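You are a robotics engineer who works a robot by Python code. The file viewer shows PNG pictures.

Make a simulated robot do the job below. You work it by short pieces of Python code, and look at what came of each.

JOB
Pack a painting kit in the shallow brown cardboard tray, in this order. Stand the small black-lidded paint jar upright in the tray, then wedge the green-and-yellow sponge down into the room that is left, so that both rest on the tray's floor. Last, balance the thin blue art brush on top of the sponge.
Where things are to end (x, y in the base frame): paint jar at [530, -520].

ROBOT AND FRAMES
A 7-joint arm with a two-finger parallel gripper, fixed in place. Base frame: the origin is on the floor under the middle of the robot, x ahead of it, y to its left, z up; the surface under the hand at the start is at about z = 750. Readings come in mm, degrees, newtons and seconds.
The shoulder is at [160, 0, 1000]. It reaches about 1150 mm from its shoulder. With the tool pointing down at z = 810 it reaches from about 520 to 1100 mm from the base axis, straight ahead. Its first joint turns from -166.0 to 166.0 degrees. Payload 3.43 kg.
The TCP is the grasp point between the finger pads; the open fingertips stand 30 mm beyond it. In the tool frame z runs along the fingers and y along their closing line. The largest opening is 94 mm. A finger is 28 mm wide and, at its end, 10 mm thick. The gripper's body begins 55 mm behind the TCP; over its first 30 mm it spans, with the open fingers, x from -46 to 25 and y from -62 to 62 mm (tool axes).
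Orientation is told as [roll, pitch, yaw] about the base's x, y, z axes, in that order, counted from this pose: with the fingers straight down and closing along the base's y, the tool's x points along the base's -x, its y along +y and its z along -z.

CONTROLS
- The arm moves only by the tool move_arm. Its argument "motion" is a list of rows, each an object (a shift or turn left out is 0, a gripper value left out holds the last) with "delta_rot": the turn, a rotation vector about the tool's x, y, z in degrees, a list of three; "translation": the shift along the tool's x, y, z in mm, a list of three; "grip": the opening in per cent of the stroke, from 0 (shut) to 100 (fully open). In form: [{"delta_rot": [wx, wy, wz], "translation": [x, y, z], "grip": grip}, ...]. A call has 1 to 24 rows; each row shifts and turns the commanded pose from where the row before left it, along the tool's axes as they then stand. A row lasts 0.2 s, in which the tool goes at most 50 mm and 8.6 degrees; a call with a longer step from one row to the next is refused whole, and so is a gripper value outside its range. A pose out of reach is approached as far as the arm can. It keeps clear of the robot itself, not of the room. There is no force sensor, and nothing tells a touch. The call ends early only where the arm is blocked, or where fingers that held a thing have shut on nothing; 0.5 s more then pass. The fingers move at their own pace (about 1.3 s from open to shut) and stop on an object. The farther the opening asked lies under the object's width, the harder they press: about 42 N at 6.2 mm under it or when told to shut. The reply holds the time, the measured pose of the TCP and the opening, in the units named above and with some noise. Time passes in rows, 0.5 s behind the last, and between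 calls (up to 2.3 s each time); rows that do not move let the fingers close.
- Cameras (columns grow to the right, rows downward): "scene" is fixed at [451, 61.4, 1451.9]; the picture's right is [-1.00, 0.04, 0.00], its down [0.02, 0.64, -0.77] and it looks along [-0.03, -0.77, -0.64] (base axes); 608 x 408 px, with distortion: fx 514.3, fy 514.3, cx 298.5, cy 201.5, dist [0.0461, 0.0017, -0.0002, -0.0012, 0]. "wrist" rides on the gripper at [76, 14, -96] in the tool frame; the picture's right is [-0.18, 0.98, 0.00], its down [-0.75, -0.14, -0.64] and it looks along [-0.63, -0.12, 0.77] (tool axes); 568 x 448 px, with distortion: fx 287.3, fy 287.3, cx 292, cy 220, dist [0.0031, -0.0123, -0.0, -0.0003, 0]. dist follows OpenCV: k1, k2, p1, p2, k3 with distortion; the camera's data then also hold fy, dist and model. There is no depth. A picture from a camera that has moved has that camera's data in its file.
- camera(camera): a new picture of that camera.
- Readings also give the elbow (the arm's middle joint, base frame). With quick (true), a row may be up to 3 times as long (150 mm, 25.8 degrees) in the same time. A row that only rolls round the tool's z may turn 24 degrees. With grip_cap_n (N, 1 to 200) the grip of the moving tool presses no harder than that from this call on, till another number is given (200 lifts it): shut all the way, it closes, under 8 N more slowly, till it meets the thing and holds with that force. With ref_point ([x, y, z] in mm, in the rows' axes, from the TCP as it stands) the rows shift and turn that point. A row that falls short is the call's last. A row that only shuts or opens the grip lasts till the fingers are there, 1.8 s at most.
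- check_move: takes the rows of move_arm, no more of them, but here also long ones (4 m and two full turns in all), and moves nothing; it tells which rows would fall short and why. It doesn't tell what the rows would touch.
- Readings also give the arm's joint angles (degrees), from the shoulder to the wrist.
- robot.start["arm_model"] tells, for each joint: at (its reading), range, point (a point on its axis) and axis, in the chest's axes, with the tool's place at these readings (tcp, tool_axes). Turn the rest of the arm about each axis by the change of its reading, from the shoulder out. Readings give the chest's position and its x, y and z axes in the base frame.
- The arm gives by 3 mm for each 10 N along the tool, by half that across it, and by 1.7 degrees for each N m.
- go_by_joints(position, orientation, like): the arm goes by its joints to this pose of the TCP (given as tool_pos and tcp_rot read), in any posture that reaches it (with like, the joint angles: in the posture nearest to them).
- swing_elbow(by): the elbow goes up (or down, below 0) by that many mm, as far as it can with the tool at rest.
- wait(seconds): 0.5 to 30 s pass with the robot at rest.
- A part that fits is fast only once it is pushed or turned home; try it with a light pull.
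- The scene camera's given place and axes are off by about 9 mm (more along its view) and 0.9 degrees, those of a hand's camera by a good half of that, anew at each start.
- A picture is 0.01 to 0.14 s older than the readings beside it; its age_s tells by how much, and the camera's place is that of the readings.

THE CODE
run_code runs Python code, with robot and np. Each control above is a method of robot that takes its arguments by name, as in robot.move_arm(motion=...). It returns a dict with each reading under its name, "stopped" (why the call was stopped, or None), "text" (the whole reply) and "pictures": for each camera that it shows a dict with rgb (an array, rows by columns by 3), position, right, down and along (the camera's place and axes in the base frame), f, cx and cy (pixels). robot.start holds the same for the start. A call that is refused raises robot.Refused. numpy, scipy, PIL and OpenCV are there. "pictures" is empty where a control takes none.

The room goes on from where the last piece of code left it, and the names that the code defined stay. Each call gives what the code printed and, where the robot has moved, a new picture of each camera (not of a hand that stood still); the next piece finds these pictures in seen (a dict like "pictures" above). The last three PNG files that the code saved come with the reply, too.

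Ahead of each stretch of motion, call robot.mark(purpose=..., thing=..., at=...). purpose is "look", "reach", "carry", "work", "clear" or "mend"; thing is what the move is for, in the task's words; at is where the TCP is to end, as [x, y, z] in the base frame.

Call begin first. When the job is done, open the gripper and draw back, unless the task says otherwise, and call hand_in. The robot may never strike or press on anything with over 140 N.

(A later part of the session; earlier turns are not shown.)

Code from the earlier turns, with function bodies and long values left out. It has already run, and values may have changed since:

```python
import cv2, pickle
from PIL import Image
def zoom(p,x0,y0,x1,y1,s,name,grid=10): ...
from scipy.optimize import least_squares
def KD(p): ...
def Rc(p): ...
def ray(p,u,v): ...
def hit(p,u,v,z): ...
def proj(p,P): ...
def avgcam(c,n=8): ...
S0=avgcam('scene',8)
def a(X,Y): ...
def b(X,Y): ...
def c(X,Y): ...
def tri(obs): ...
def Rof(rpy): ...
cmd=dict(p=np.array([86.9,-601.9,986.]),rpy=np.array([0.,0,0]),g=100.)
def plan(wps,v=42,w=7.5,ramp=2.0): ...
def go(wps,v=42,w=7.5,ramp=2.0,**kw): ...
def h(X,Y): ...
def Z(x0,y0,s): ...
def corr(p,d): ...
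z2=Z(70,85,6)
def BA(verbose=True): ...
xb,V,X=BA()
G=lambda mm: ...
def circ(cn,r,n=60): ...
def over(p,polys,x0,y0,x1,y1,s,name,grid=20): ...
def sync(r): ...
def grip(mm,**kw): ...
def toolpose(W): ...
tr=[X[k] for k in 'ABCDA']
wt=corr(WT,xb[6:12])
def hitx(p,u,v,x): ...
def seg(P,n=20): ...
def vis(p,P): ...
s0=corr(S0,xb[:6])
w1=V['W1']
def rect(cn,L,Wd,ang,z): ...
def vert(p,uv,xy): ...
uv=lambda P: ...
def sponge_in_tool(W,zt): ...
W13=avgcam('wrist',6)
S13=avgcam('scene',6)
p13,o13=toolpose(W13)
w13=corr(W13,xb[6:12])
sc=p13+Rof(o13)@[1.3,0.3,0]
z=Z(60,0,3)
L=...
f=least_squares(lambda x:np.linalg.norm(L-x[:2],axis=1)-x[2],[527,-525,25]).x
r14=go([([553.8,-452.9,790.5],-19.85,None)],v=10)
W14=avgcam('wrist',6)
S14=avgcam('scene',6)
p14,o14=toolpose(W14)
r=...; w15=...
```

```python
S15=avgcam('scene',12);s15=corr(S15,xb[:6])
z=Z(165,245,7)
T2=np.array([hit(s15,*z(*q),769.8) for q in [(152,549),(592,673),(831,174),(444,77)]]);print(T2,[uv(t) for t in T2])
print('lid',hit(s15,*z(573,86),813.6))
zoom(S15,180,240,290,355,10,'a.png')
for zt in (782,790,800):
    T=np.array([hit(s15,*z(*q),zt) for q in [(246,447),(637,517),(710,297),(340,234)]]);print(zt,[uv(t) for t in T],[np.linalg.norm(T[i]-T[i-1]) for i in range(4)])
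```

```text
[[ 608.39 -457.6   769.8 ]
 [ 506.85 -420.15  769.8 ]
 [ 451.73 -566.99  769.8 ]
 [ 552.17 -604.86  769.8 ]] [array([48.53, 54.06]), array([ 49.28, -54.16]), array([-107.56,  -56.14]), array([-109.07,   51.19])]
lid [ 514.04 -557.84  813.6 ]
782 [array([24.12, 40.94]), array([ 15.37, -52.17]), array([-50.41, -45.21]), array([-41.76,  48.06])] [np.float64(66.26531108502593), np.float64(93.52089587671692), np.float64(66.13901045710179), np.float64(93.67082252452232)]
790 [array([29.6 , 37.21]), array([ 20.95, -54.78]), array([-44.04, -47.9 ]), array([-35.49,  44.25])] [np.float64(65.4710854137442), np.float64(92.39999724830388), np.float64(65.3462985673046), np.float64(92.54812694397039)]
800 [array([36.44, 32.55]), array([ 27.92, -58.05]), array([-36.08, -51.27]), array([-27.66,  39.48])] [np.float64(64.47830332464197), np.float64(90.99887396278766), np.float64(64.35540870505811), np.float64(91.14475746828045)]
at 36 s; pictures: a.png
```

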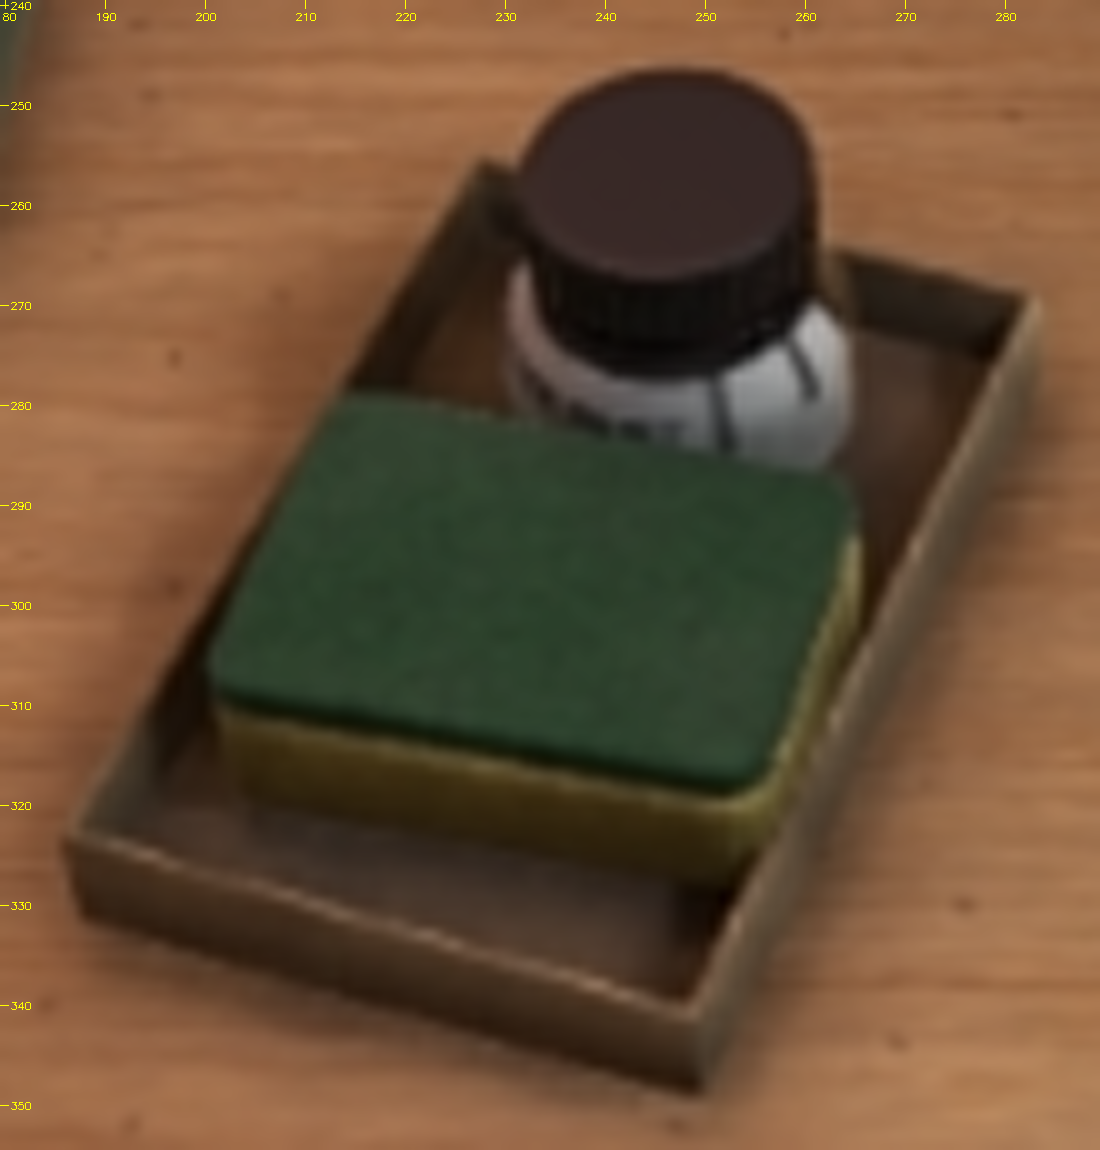

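```python
keep=dict(cmd)
cmd.update(p=np.array([553.8,-452.9,790.5]),rpy=np.array([0,0,-19.85]),g=G(67.5))
rows,P=plan([([553.8,-452.9,803],-19.85,None),([553.8,-452.9,835],-19.85,G(68)),([548,-475,880],-25,None),([470,-750,880],-88,G(38)),([448.4,-824,832],-100.4,G(36))],v=40,ramp=3.5)
cmd.update(keep);print(P);print(r['text']);print(r14['text'])
z=Z(180,240,10)
T=np.array([hit(s15,*z(*q),781.5) for q in [(200,686),(757,792),(865,474),(335,384)]]);print(T,T.mean(0))
ang=np.degrees(np.arctan2(*(T[0]+T[3]-T[1]-T[2])[1::-1]));print(ang)
over(s15,[rect(T.mean(0)[:2],94,64,ang,781.5),rect(T.mean(0)[:2],94,64,ang,751.5),np.vstack([T2,T2[:1]])],180,240,290,355,10,'a.png',10)
d=np.abs(S15['rgb'].astype(int)-S0['rgb'].astype(int)).max(2);Image.fromarray(cv2.resize(np.clip(d*4,0,255).astype(np.uint8),None,fx=2,fy=2)).save('b.png')
```

```text
[[ 553.8  -452.9   799.9     0.      0.    -19.85   71.81]
 [ 553.8  -452.9   818.7     0.      0.    -19.85   72.06]
 [ 553.37 -454.57  846.74    0.      0.    -20.24   72.34]
 [ 548.81 -471.95  879.02    0.      0.    -24.29   72.34]
 [ 540.74 -501.7   880.      0.      0.    -31.34   70.99]
 [ 532.65 -530.78  880.      0.      0.    -38.39   67.81]
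 [ 524.49 -559.79  880.      0.      0.    -45.44   63.85]
 [ 516.2  -589.03  880.      0.      0.    -52.49   59.53]
 [ 507.74 -618.71  880.      0.      0.    -59.54   55.07]
 [ 499.05 -649.06  880.      0.      0.    -66.59   50.69]
 [ 490.05 -680.39  880.      0.      0.    -73.64   46.56]
 [ 480.6  -713.22  880.      0.      0.    -80.69   42.99]
 [ 470.45 -748.45  880.      0.      0.    -87.71   40.49]
 [ 460.78 -781.75  867.21    0.      0.    -93.63   39.24]
 [ 454.55 -803.05  849.84    0.      0.    -97.12   38.65]
 [ 450.48 -816.91  837.8     0.      0.    -99.3    38.39]
 [ 448.4  -824.    832.      0.      0.   -100.4    38.3 ]]
time: 35.2
tool_pos: [447.9, -826.1, 832.6]
tcp_rot: [0.5, -0.1, -100.3]
finger_gap: 36.6
joint angles: [63.4, 62.5, -17.3, 55.3, 17.4, 64.1, 21.0]
elbow: [352.2, -416.8, 1192.8]
joints allow a turn about the tool's z of: [160.0, -220.0]
chest position: [160.4, -0.6, 997.8]
chest axes: [[1.0, 0.0, -0.0005], [0.0, 1.0, 0.0001], [0.0005, -0.0001, 1.0]]
time: 30.6
tool_pos: [552.1, -452.5, 793.5]
tcp_rot: [0.1, -0.5, -20.0]
finger_gap: 52.3
joint angles: [49.8, 38.5, 0.8, 112.0, -0.5, 29.1, -28.7]
elbow: [384.6, -260.5, 1365.7]
joints allow a turn about the tool's z of: [260.0, -200.0]
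chest position: [160.3, -0.5, 997.8]
chest axes: [[1.0, 0.0, -0.0004], [0.0, 1.0, 0.0], [0.0004, 0.0, 1.0]]
[[ 588.14 -477.03  781.5 ]
 [ 497.7  -452.46  781.5 ]
 [ 481.32 -517.44  781.5 ]
 [ 572.3  -541.01  781.5 ]] [ 534.87 -496.98  781.5 ]
-14.863422453744265
at 36 s; pictures: a.png, b.png
```

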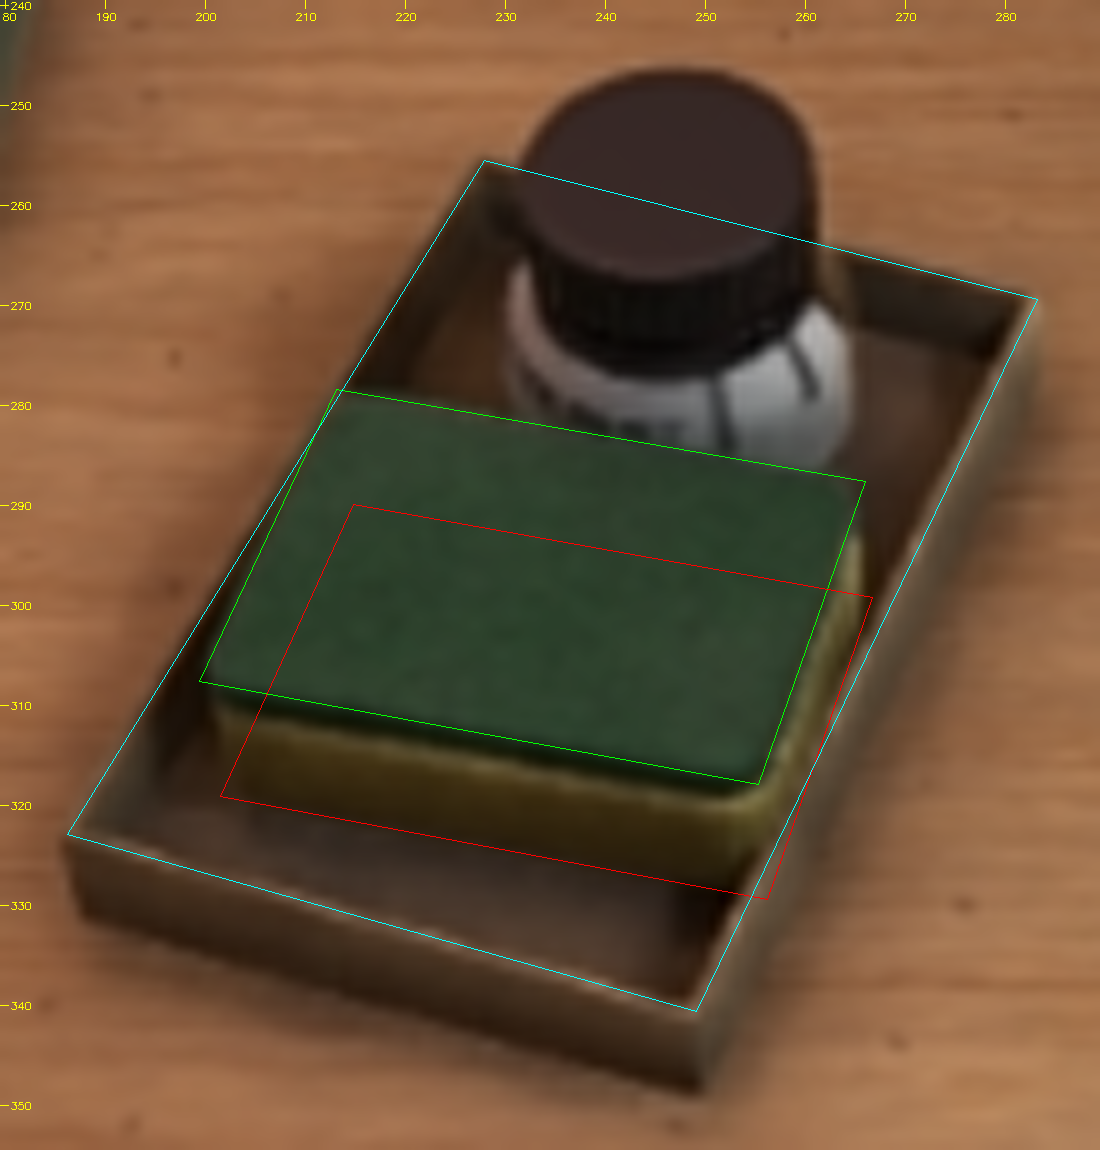

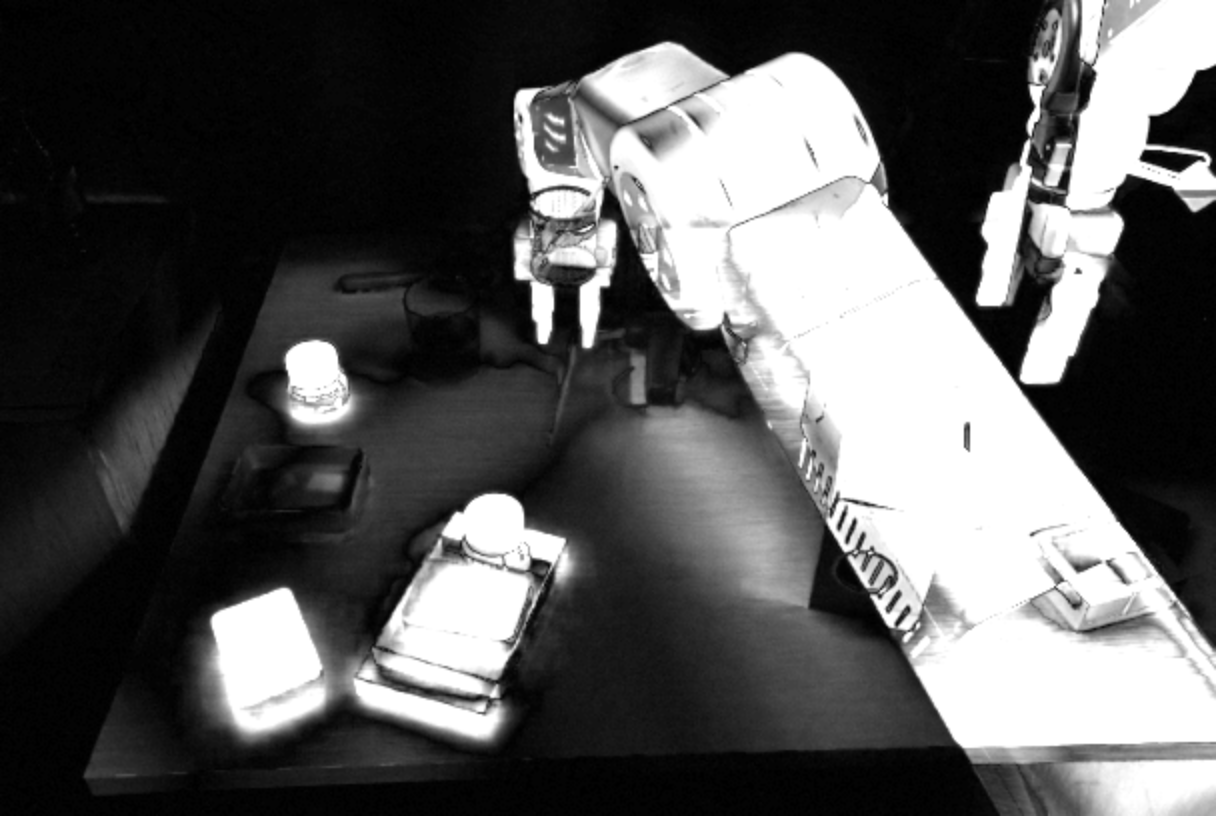

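```python
robot.mark(purpose='mend',thing='cardboard tray',at=[511.9,-563,786.5])
r16=go([([480,-665,815],-108,G(56)),([492.2,-611.5,786.5],-110.7,G(56))],v=36,ramp=2.5)
W16=avgcam('wrist',6);S16=avgcam('scene',6);p16,o16=toolpose(W16);print(p16,o16)
w16=corr(W16,xb[6:12])
over(w16,[vis(w16,seg(np.vstack([T2,T2[:1]]))),vis(w16,circ([514,-557.8,813.6],25))],60,0,520,300,2.5,'a.png',40)
zoom(S16,170,200,320,360,6,'b.png')
```

```text
9 rows; cmd [ 492.2 -611.5  786.5] [   0.     0.  -110.7] | got [490.2, -612.6, 786.7] [0.1, 0.0, -110.5] 54.7 None [48.8, 47.6, -18.5, 95.8, 21.5, 39.9, 32.1]
[ 490.86 -611.01  786.66] [   0.09   -0.07 -110.44]
at 38 s; pictures: scene, wrist, a.png, b.png
```

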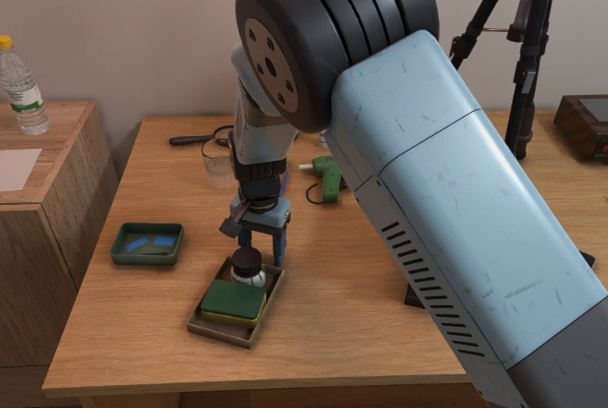

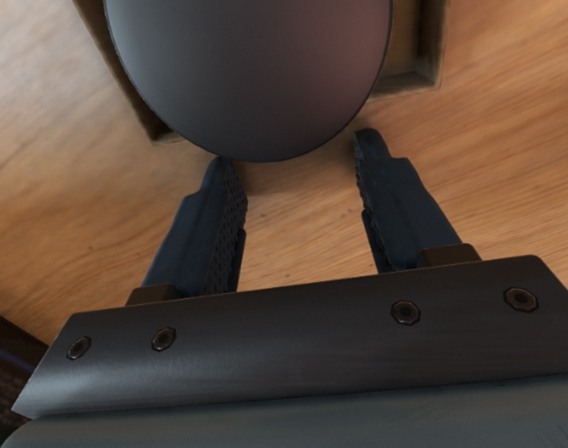

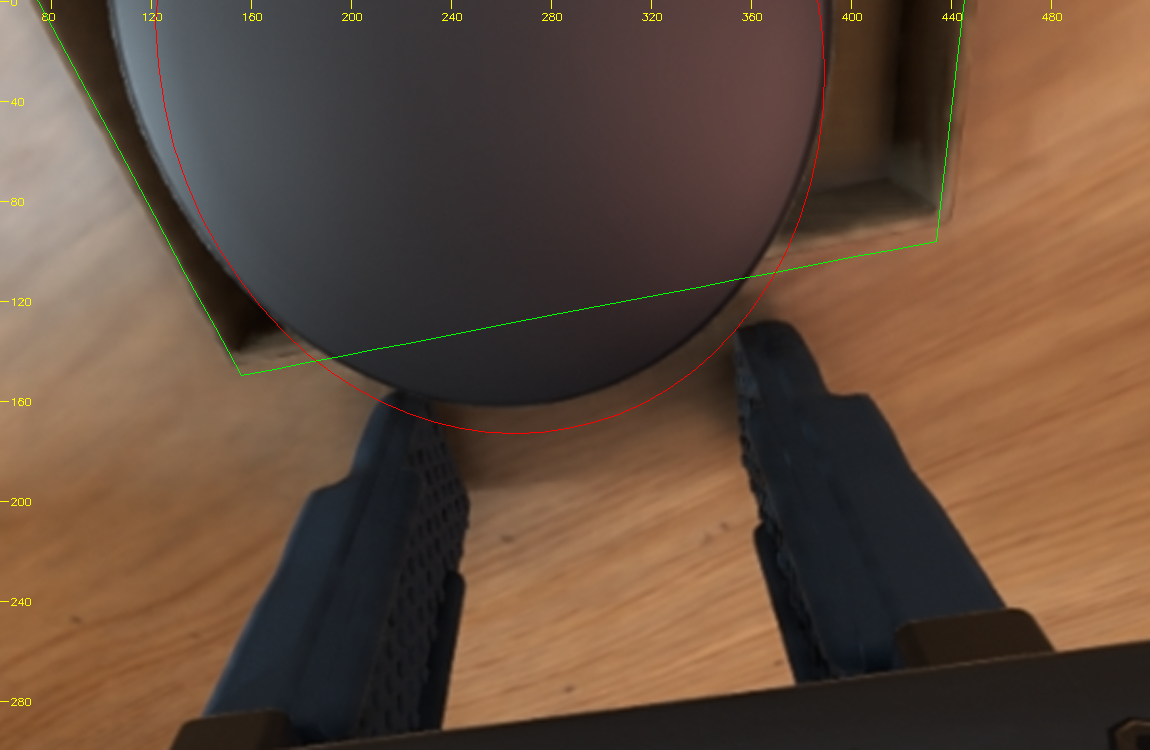

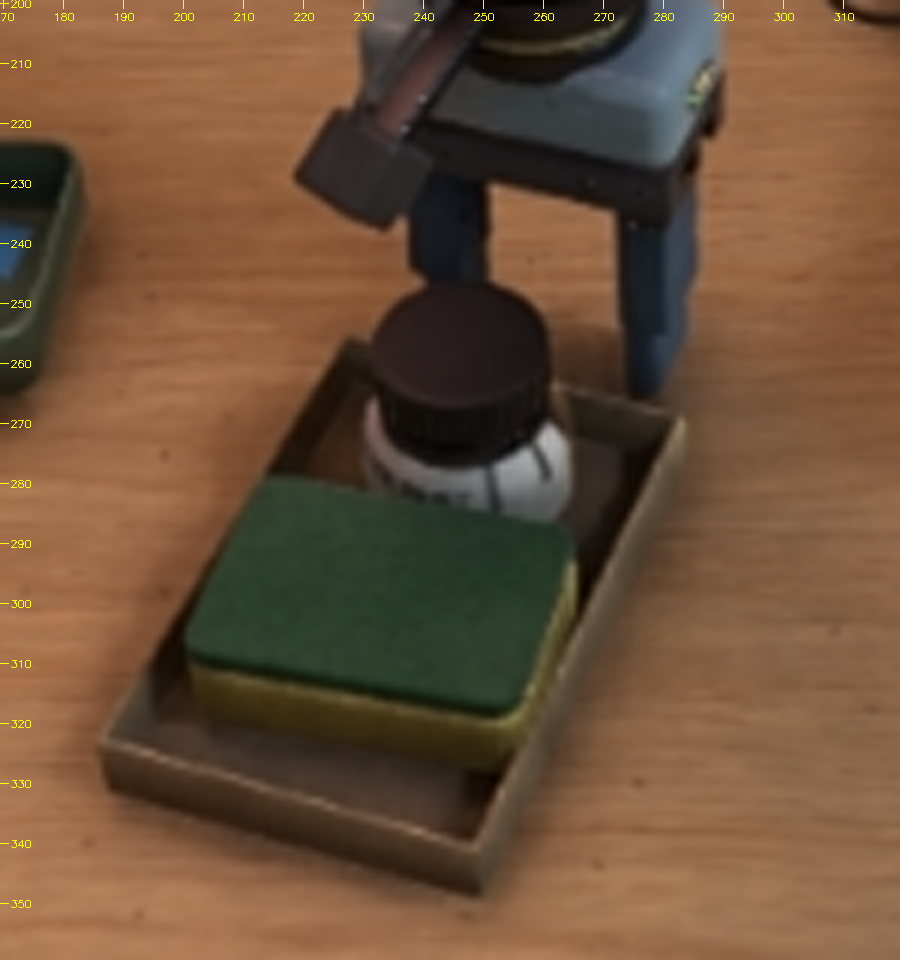

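```python
r17=go([([512.3,-562,786.5],-110.2,None)],v=9,ramp=1.5)
S17=avgcam('scene',10);s17=corr(S17,xb[:6])
over(s17,[tr,circ([530,-520,813.6],25)],165,245,295,375,8,'b.png',10)
```

```text
7 rows; cmd [ 512.3 -562.   786.5] [   0.     0.  -110.2] | got [511.0, -563.6, 786.8] [0.1, 0.0, -110.5] 54.7 None [44.7, 45.1, -18.5, 101.6, 22.1, 36.8, 34.5]
at 40 s; pictures: scene, wrist, b.png
```

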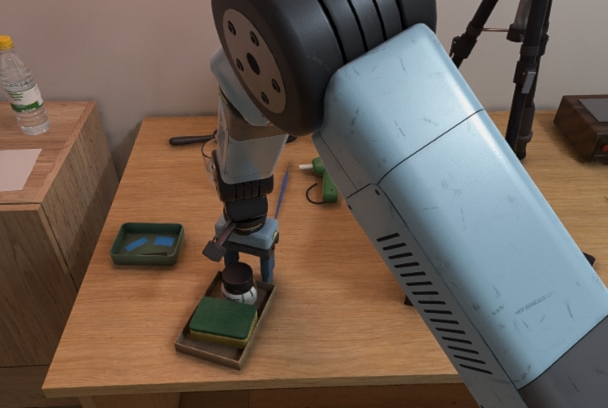

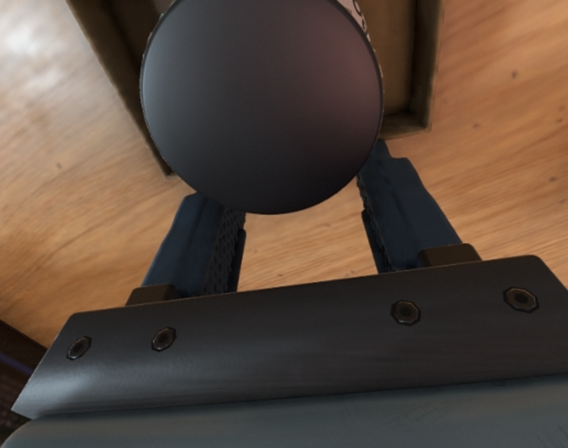

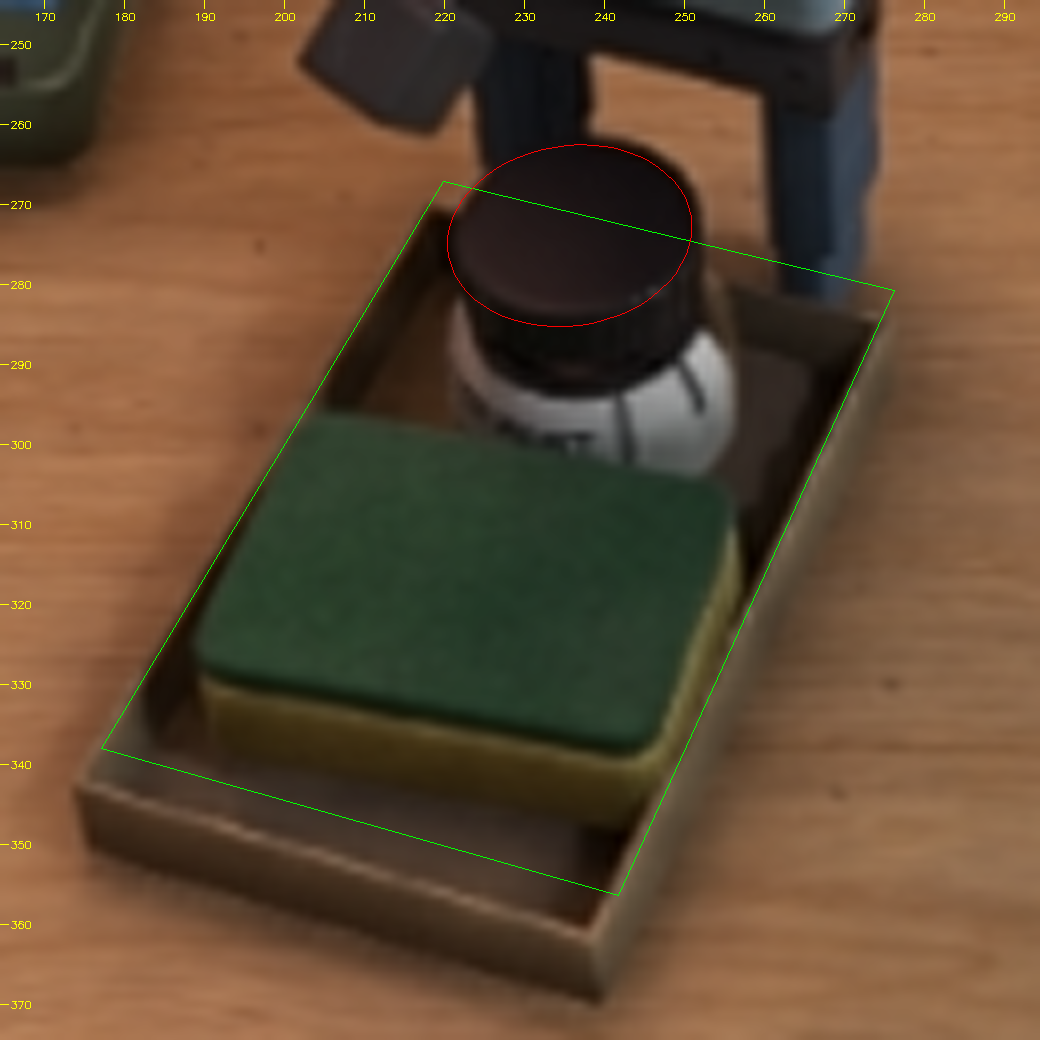

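```python
from scipy.ndimage import map_coordinates
def avgf(c,n):
    ps=[robot.camera(camera=c)['pictures'][c] for i in range(n)]
    return np.mean([q['rgb'].astype(float) for q in ps],0)
F17=avgf('scene',30)
def greencont(img,box,th=0.0):
    x0,y0,x1,y1=box;s=8
    c_=cv2.resize(img[y0:y1,x0:x1].astype(np.float32),None,fx=s,fy=s,interpolation=cv2.INTER_CUBIC)
    g=(c_[...,1]-c_[...,0])/(c_[...,1]+c_[...,0]+1)
    m=cv2.morphologyEx((g>th).astype(np.uint8),cv2.MORPH_OPEN,np.ones((9,9)))
    cs,_=cv2.findContours(m,cv2.RETR_EXTERNAL,cv2.CHAIN_APPROX_NONE);cc=max(cs,key=cv2.contourArea)[:,0]
    return (cc+.5)/s-.5+[x0,y0]
def sides(p,cc,z):
    P=np.array([hit(p,*q,z)[:2] for q in cc[::3]]);(cx,cy),(w_,h_),an=cv2.minAreaRect(P.astype(np.float32))
    if w_<h_: an-=90;w_,h_=h_,w_
    e=np.array([np.cos(np.radians(an)),np.sin(np.radians(an))]);f=np.array([-e[1],e[0]]);A=(P-[cx,cy])@e;B=(P-[cx,cy])@f
    out={}
    for n,sel,a_,b_ in [('L+',(A>30)&(abs(B)<22),B,A),('L-',(A<-30)&(abs(B)<22),B,A),('W+',(B>20)&(abs(A)<36),A,B),('W-',(B<-20)&(abs(A)<36),A,B)]:
        k=np.polyfit(a_[sel],b_[sel],1);out[n]=(round(np.degrees(k[0]),2),round(k[1],2))
    print((round(cx,1),round(cy,1)),round(an,1),out)
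sides(s0,greencont(S0['rgb'],(95,285,175,370)),779)
sides(s15,greencont(S15['rgb'],(195,270,275,330)),781)
sides(s17,greencont(F17,(180,290,265,350)),781)
im=np.clip((F17/255)**0.6*300,0,255).astype(np.uint8)
zoom(im,168,275,278,375,10,'a.png')
```

```text
(691.2, -456.4) -63.6 {'L+': (np.float64(0.21), np.float64(47.82)), 'L-': (np.float64(-0.15), np.float64(-47.84)), 'W+': (np.float64(-0.73), np.float64(30.8)), 'W-': (np.float64(0.56), np.float64(-30.93))}
(532.1, -506.9) -14.5 {'L+': (np.float64(9.11), np.float64(46.03)), 'L-': (np.float64(-4.55), np.float64(-47.27)), 'W+': (np.float64(-0.09), np.float64(45.22)), 'W-': (np.float64(19.73), np.float64(-28.9))}
(545.3, -472.5) 75.6 {'L+': (np.float64(-0.39), np.float64(48.99)), 'L-': (np.float64(-73.78), np.float64(-14.14)), 'W+': (np.float64(9.58), np.float64(45.38)), 'W-': (np.float64(-17.91), np.float64(-42.22))}
at 42 s; pictures: a.png
```

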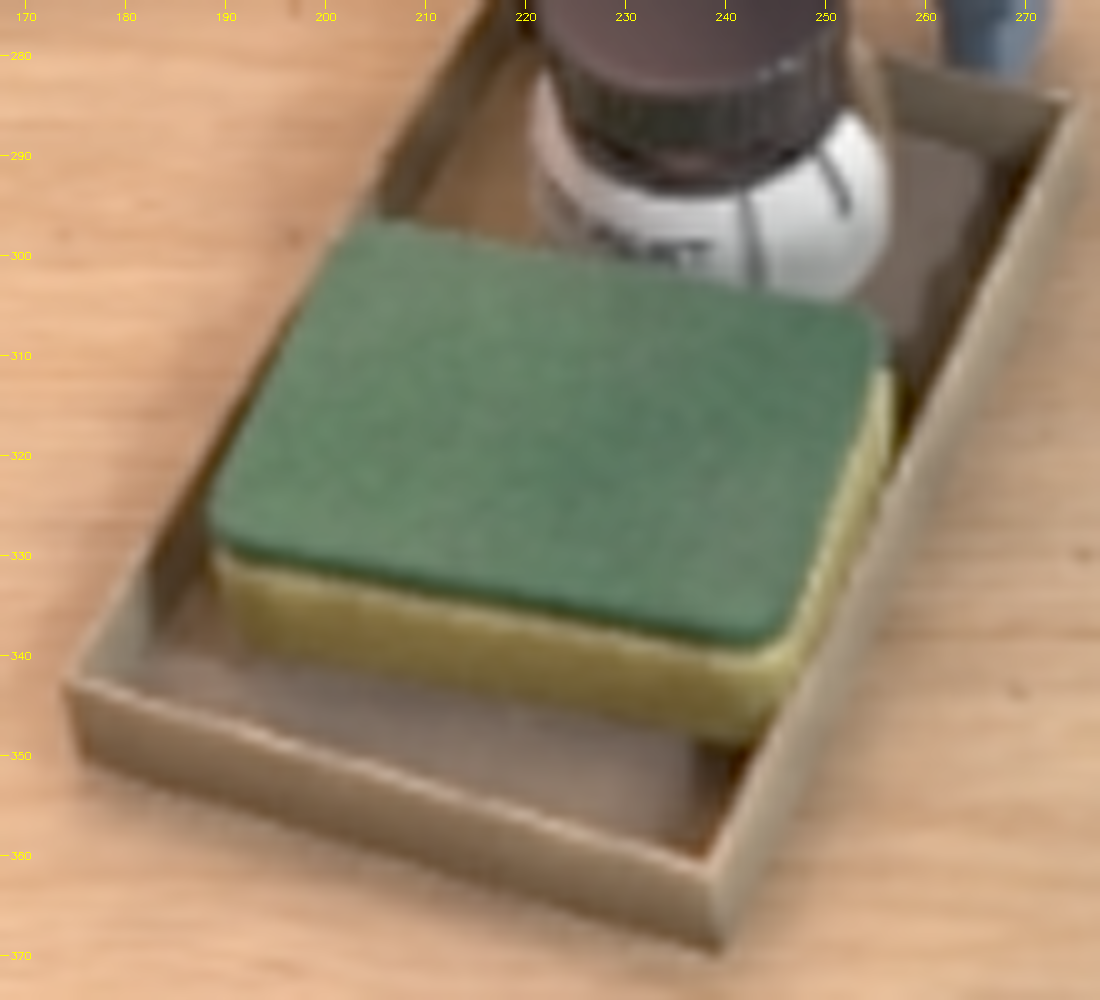

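```python
def rectify(p,img,cn,ang,z,half=70,res=.2):
    e=np.array([np.cos(np.radians(ang)),np.sin(np.radians(ang))]);f=np.array([-e[1],e[0]])
    g=np.arange(-half,half+1e-6,res);A,B=np.meshgrid(g,g)
    P=np.c_[np.array(cn)+A.reshape(-1,1)*e+B.reshape(-1,1)*f,np.full(A.size,z)]
    q=proj(p,P);return g,np.dstack([map_coordinates(img[...,k].astype(float),[q[:,1],q[:,0]],order=3).reshape(A.shape) for k in range(3)])
from scipy.signal import find_peaks
def edges(g,I):
    Lm=I.sum(2)
    for nm,M,cs in [('len',Lm,(-15,15)),('wid',Lm.T,(-30,0,30))]:
        for c_ in cs:
            pr=M[abs(g-c_)<7].mean(0);d=np.gradient(pr,g);k,_=find_peaks(abs(d),height=5)
            print(nm,c_,[(float(round(g[i],1)),int(d[i])) for i in k if (38<abs(g[i])<58 if nm=='len' else 25<abs(g[i])<42)])
g,I0=rectify(s0,S0['rgb'],[691.8,-458.8],-63.6,779.4);edges(g,I0)
g,I1=rectify(s17,F17,[549,-461.5],-14.7,781.4);edges(g,I1)
Image.fromarray(np.clip((np.clip(np.hstack([I0,I1]),0,255)/255)**.6*300,0,255).astype(np.uint8)).save('a.png')
```

```text
len -15 [(-54.8, 9), (-51.2, -58), (-46.0, 12), (47.4, 41), (53.2, 5)]
len 15 [(-51.2, -48), (-45.6, 15), (47.4, 47), (51.2, -6)]
wid -30 [(-39.8, -5), (-31.8, -55), (32.8, 17), (37.2, 14), (41.2, 8)]
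wid 0 [(-39.6, -5), (-31.6, -53), (32.8, 25), (36.8, 10), (40.0, 7)]
wid 30 [(-31.8, -70), (30.0, -5), (32.8, 61)]
len -15 [(-58.0, -87), (-51.6, 62), (-48.2, -34), (48.2, 35), (56.8, 11)]
len 15 [(-55.8, -30), (-51.4, 38), (-48.8, -61), (44.6, 5), (47.2, -52), (50.6, 69)]
wid -30 [(-39.6, -17), (-29.6, -29), (34.8, -28), (38.6, 62), (41.4, -27)]
wid 0 [(-41.2, -18), (-36.2, -50), (-30.4, 16), (34.8, -28), (38.8, 58)]
wid 30 [(-30.2, 22), (35.2, -34), (39.0, 54)]
at 42 s; pictures: a.png
```

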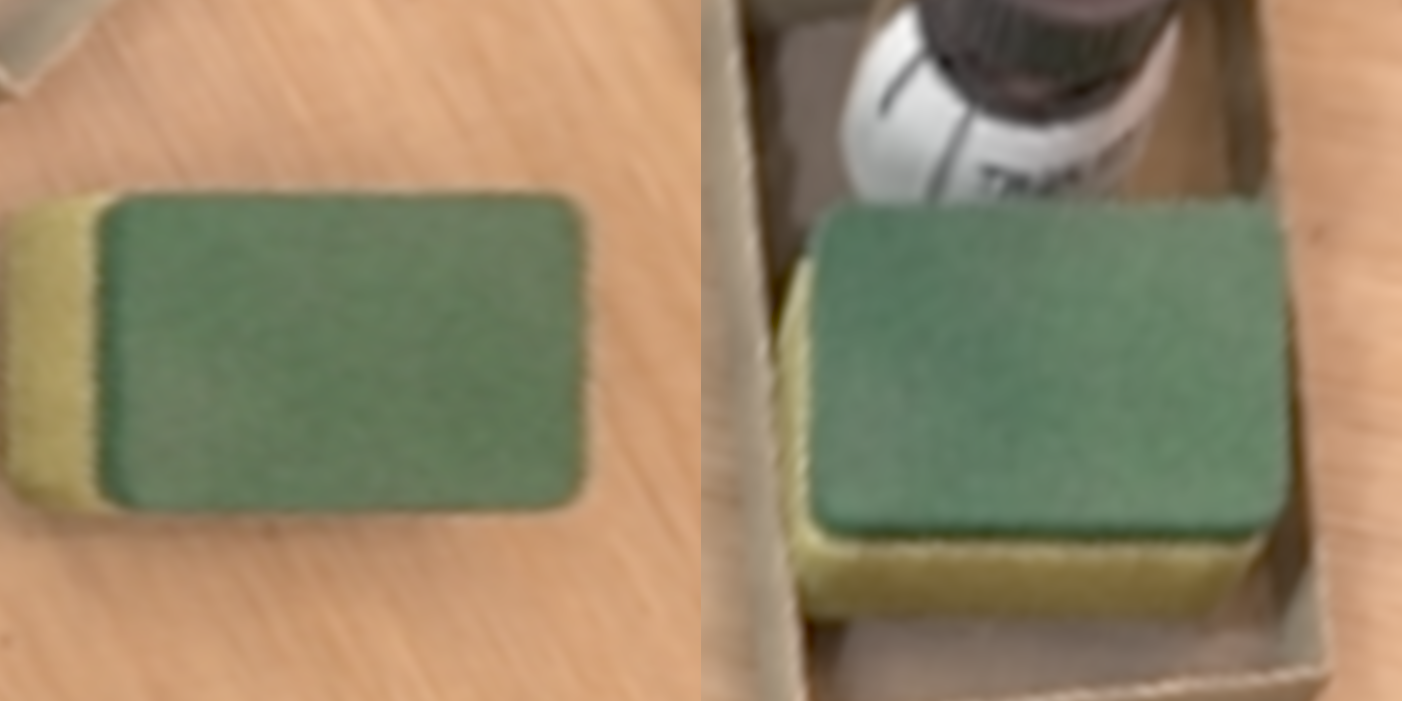

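```python
from scipy.ndimage import gaussian_filter
def sweep(pa,pb,cn,half):
    out=[]
    for z_ in (744,750,756):
        I=[]
        for p in (pa,pb):
            g,J=rectify(p,p['rgb'],cn,0,z_,half,.5);J=np.log(np.maximum(J.sum(2),1));I.append((gaussian_filter(J,1.5)-gaussian_filter(J,8)).astype(np.float32))
        m=cv2.matchTemplate(I[0],I[1][20:-20,20:-20],cv2.TM_CCOEFF_NORMED);k=np.unravel_index(m.argmax(),m.shape);out.append((z_,(np.array(k[::-1])-20)*.5,round(float(m.max()),2)))
    print(cn,out)
sweep(w15,w1,[490,-800],28);sweep(w16,w1,[470,-665],25)
z=Z(160,0,4)
print('ferrule',tri([(w15,*z(598,781)),(w1,*z2(313,270)),(s0,*b(749,248))]))
print('ferrule end',tri([(w15,*z(624,908)),(w1,*z2(181,299))]))
print('tip',tri([(w15,*z(646,1006)),(w1,*z2(75,320))]))
print('cord',tri([(w15,*z(173,722)),(w1,*h(217,124)),(s0,*b(868,296))]))
im=w15['rgb'].astype(float);bl=im[...,2]-im[...,0]
for row in (5,40,80,110,140,170,190):
    cu=int(270+row*.2);xs=np.arange(cu-16,cu+16,.1);pr=np.interp(xs,np.arange(568),bl[row]);k=xs[pr>-10]
    A=hit(w15,k[0],row,754.5);B=hit(w15,k[-1],row,754.5);print(row,(A+B)/2,round(np.linalg.norm(A-B)*.98,1),round(np.linalg.norm((A+B)/2-X['bend']),0))
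```

```text
[490, -800] [(744, array([-7.,  4.]), 0.16), (750, array([10., 10.]), 0.14), (756, array([10., 10.]), 0.35)]
[470, -665] [(744, array([-2.5, -0.5]), 0.91), (750, array([1.5, 4. ]), 0.93), (756, array([5.5, 8.5]), 0.91)]
ferrule (array([ 439.74, -871.62,  759.47]), [array([-0.75,  2.99]), array([1.22, 0.02]), array([-0.19,  0.33])])
ferrule end (array([ 434.51, -905.71,  753.83]), [array([0.72, 1.64]), array([ 0.91, -0.72])])
tip (array([ 429.99, -931.85,  754.01]), [array([0.04, 0.07]), array([ 0.04, -0.04])])
cord (array([ 374.47, -836.65,  751.47]), [array([0.04, 1.56]), array([ 0.91, -0.13]), array([-0.04,  0.07])])
5 [ 459.88 -763.81  754.5 ] 5.9 54.0
40 [ 457.29 -778.    754.5 ] 6.5 69.0
80 [ 453.87 -796.64  754.5 ] 7.2 88.0
110 [ 451.   -812.81  754.5 ] 8.2 104.0
140 [ 447.75 -831.3   754.5 ] 9.2 123.0
170 [ 443.74 -852.57  754.5 ] 8.7 144.0
190 [ 440.77 -868.69  754.5 ] 7.2 161.0
at 42 s; pictures: none, as the robot has not moved
```

```python
robot.mark(purpose='reach',thing='art brush',at=[449,-824.4,780])
r18=go([([504,-585,790],-110,G(54)),([460,-775,812],-102,G(30)),([449.3,-823,799],-100.3,G(30)),([449,-824.4,780],-100.3,G(30))],v=36,ramp=3.5)
W18=avgcam('wrist',6);S18=avgcam('scene',6);p18,o18=toolpose(W18);print(p18,o18)
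zoom(W18,210,90,390,260,6,'a.png',20)
zoom(S18,240,140,340,230,9,'b.png')
```

```text
12 rows; cmd [ 449.  -824.4  780. ] [   0.     0.  -100.3] | got [449.8, -825.9, 779.8] [0.1, 0.0, -100.4] 29.2 None [63.4, 66.1, -17.1, 54.9, 17.9, 61.3, 21.0]
[ 449.51 -824.16  781.38] [  -0.06    0.1  -100.27]
at 45 s; pictures: scene, wrist, a.png, b.png
```

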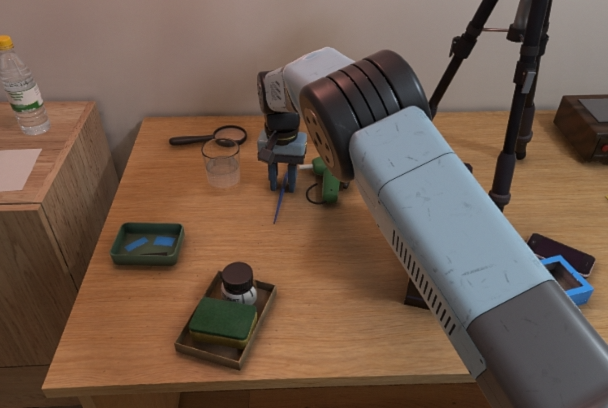

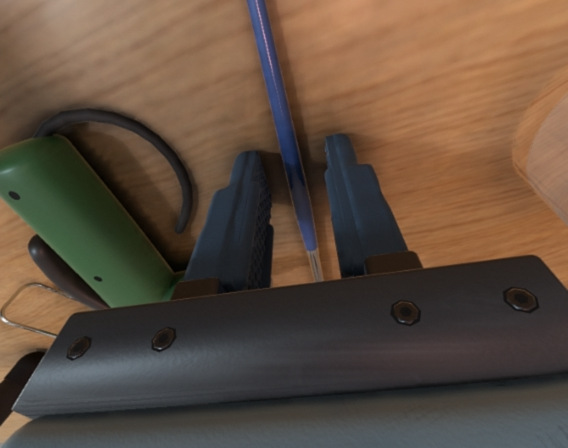

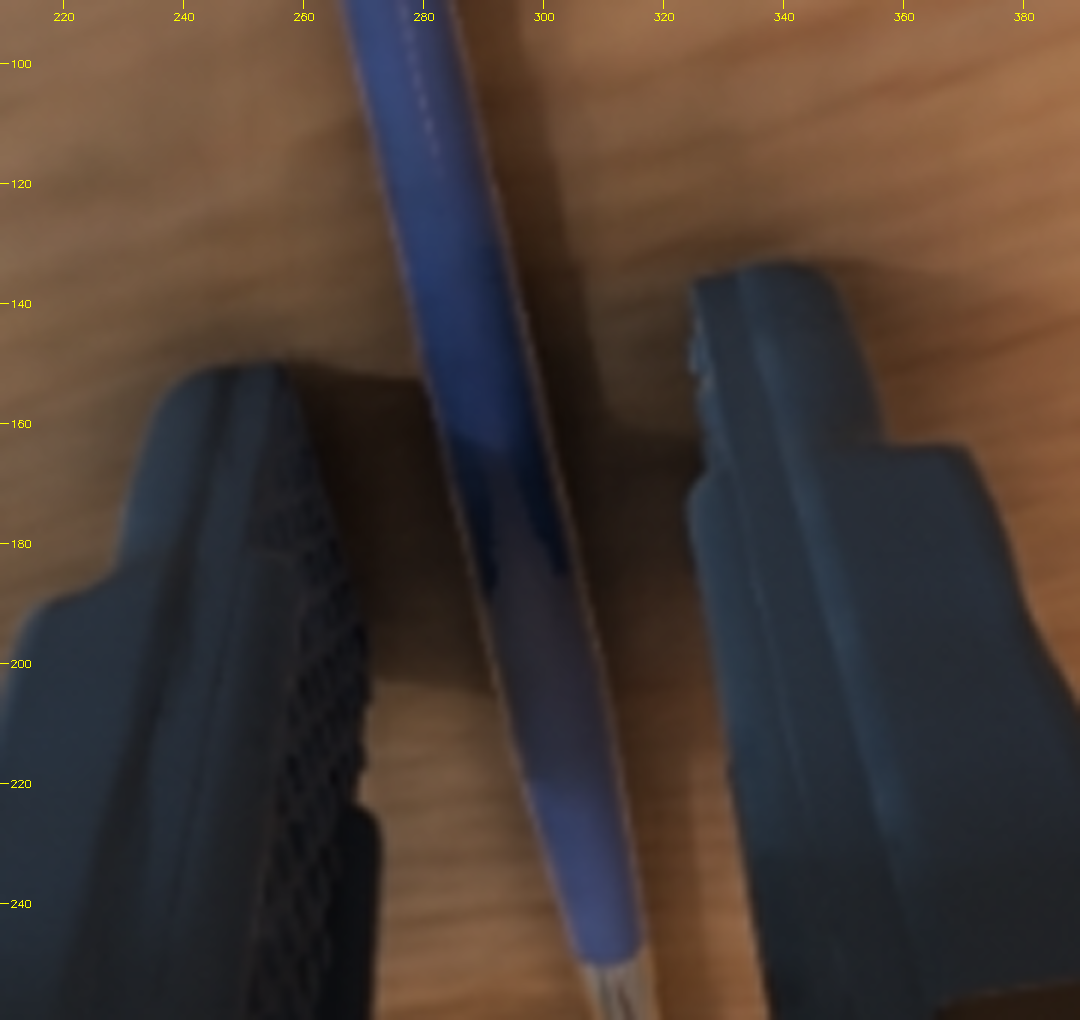

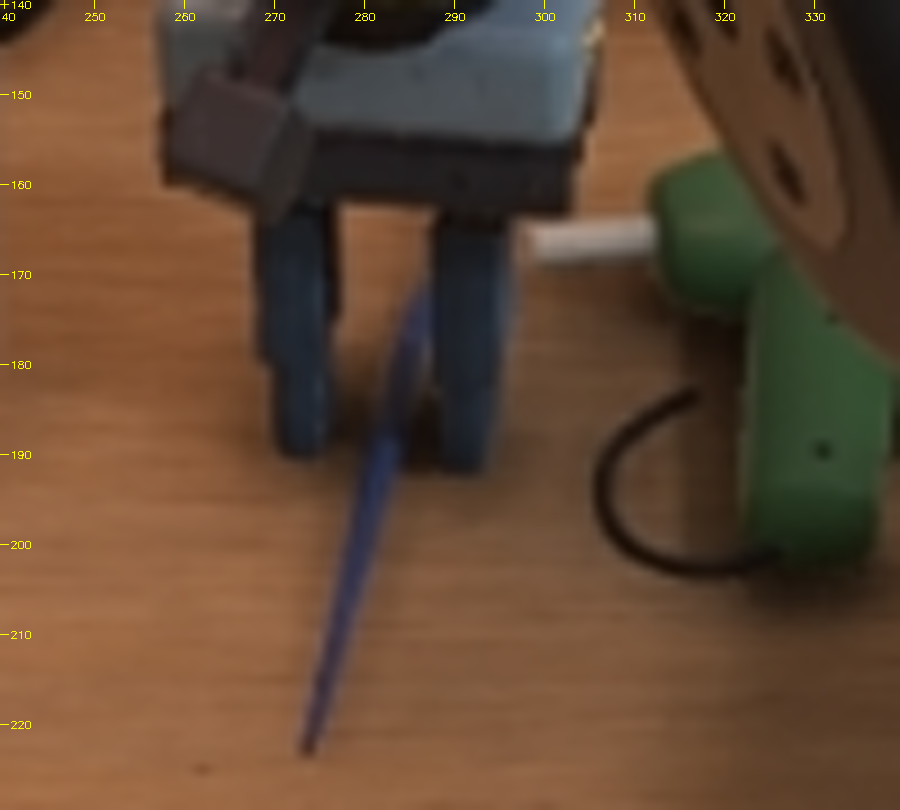

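```python
r19=grip(0)
W19=avgcam('wrist',4);print(toolpose(W19))
if 5<r19['finger_gap']<12:
    robot.mark(purpose='carry',thing='art brush',at=[549.8,-458.5,813])
    r20=go([([450,-818,825],-99,None),([490,-670,882],-65,None),([542,-482,876],-19,None),([549.8,-458.5,840],-14.7,None)],v=38,ramp=3)
    W20=avgcam('wrist',6);S20=avgcam('scene',6);p20,o20=toolpose(W20);print(p20,o20)
    w20=corr(W20,xb[6:12]);s20=corr(S20,xb[:6])
    over(w20,[vis(w20,seg(rect([549.8,-459.2],94.5,64.5,-14.7,781.4))),vis(w20,circ([528.3,-522.5,813.6],25))],60,0,460,300,3,'a.png',20)
    zoom(S20,140,220,320,380,6,'b.png')
```

```text
grip [450.3, -824.9, 780.6] [0.1, 0.0, -100.4] 7.5 None
(array([ 450.77, -824.48,  780.8 ]), array([  -0.05,    0.16, -100.25]))
16 rows; cmd [ 549.8 -458.5  840. ] [  0.    0.  -14.7] | got [548.7, -458.8, 838.7] [0.1, 0.0, -14.5] 7.5 None [51.1, 34.5, 1.6, 111.4, -1.4, 34.2, -34.1]
[ 548.94 -457.46  837.81] [  0.17  -0.04 -14.53]
at 49 s; pictures: scene, wrist, a.png, b.png
```

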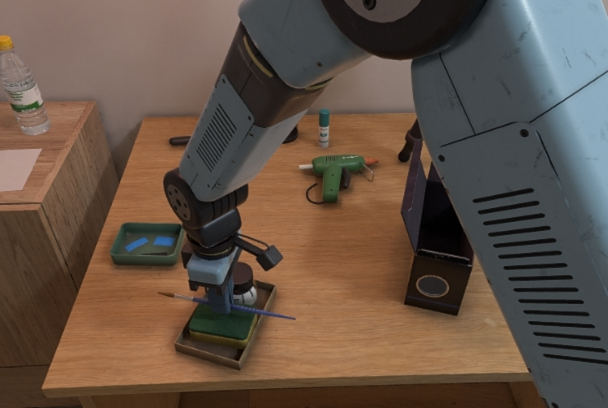

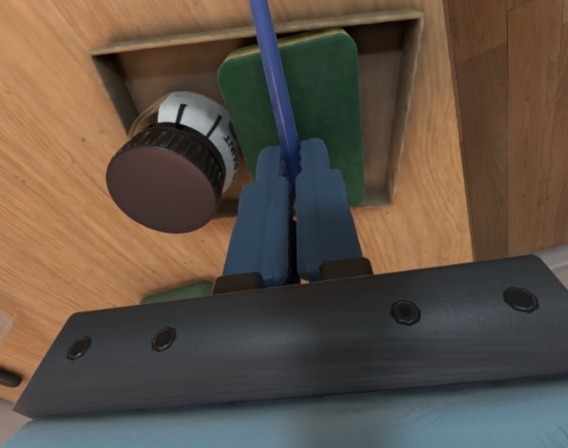

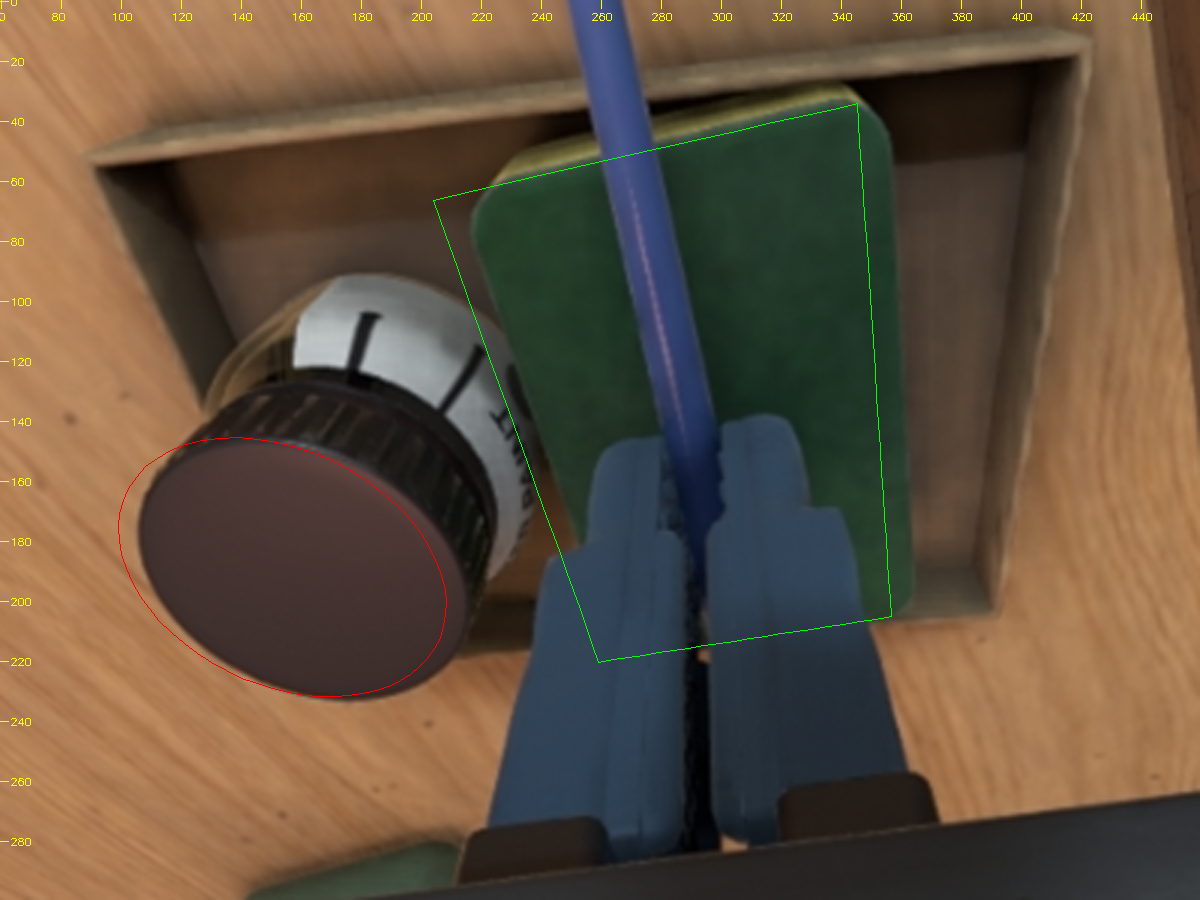

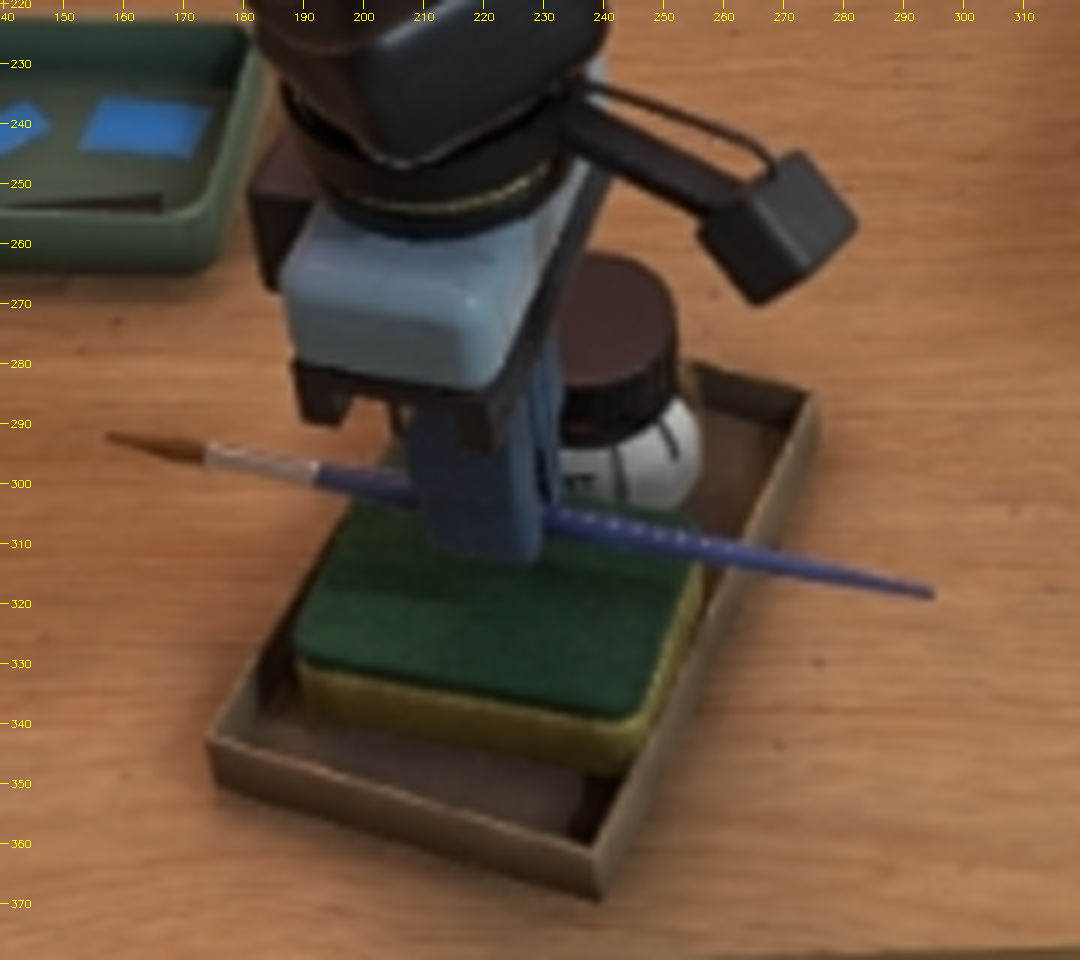

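```python
z=Z(60,0,3)
e=np.array([np.cos(np.radians(-14.7)),np.sin(np.radians(-14.7)),0]);f=np.array([-e[1],e[0],0])
ef=lambda P:np.array([(P-p20)@e,(P-p20)@f])
for zt in (778,781.4,785):
    print(zt,'L',[ef(hit(w20,*z(*q),zt)) for q in [(483,266),(577,530)]],'R',[ef(hit(w20,*z(*q),zt)) for q in [(894,185),(914,570)]],'far',ef(hit(w20,*z(875,619),zt)),'near',[ef(hit(w20,*z(*q),zt-5)) for q in [(540,164),(790,103)]])
for zt in (767,770):
    print(zt,[uv(hit(w20,*z(*q),zt)) for q in [(97,167),(1080,57),(993,610)]])
print(tri([(w20,*z(1087,50)),(s20,*Z(140,220,6)(598,851))]),tri([(w20,*z(997,613)),(s20,*Z(140,220,6)(208,738))]),tri([(w20,*z(90,163)),(s20,*Z(140,220,6)(813,393))]))
print('lid',hit(s17,*Z(165,245,8)(576,225),813.6))
```

```text
778 L [array([-34.59, -30.55]), array([ 16.79, -29.68])] R [array([-33.49,  36.07]), array([39.92, 36.61])] far [51.32 27.8 ] near [array([-46.15, -17.79]), array([-46.62,  21.95])]
781.4 L [array([-35.38, -29.59]), array([ 14.83, -28.74])] R [array([-34.3 ,  35.51]), array([37.44, 36.04])] far [48.58 27.43] near [array([-46.65, -17.15]), array([-47.11,  21.72])]
785 L [array([-36.21, -28.57]), array([ 12.76, -27.75])] R [array([-35.16,  34.93]), array([34.81, 35.44])] far [45.67 27.04] near [array([-47.19, -16.46]), array([-47.64,  21.48])]
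767 [array([-67.06, -52.91]), array([ 91.21, -50.96]), array([90.02, 55.72])]
770 [array([-65.17, -53.27]), array([ 90.14, -51.35]), array([88.97, 53.34])]
(array([ 521.01, -382.43,  773.26]), [array([-0.25, -2.91]), array([-0.73, -0.15])]) (array([ 620.89, -419.11,  772.69]), [array([-0.17,  0.71]), array([0.21, 0.24])]) (array([ 467.26, -527.52,  773.02]), [array([-2.87, -1.21]), array([-0.53,  0.42])])
lid [ 528.82 -522.24  813.6 ]
at 49 s; pictures: none, as the robot has not moved
```

```python
robot.mark(purpose='carry',thing='art brush',at=[550.4,-455.8,813.5])
r21=go([([550.4,-455.8,813.5],-14.7,None)],v=9)
W21=avgcam('wrist',6);S21=avgcam('scene',6);p21,o21=toolpose(W21);print(p21,o21)
zoom(W21,170,0,410,280,4,'a.png',20)
zoom(S21,140,250,320,380,6,'b.png')
```

```text
5 rows; cmd [ 550.4 -455.8  813.5] [  0.    0.  -14.7] | got [548.7, -457.7, 814.6] [0.1, -0.1, -14.5] 7.5 None [50.8, 36.5, 1.4, 111.8, -1.4, 31.7, -33.8]
[ 548.91 -457.05  815.09] [  0.03  -0.07 -14.57]
at 52 s; pictures: scene, wrist, a.png, b.png
```

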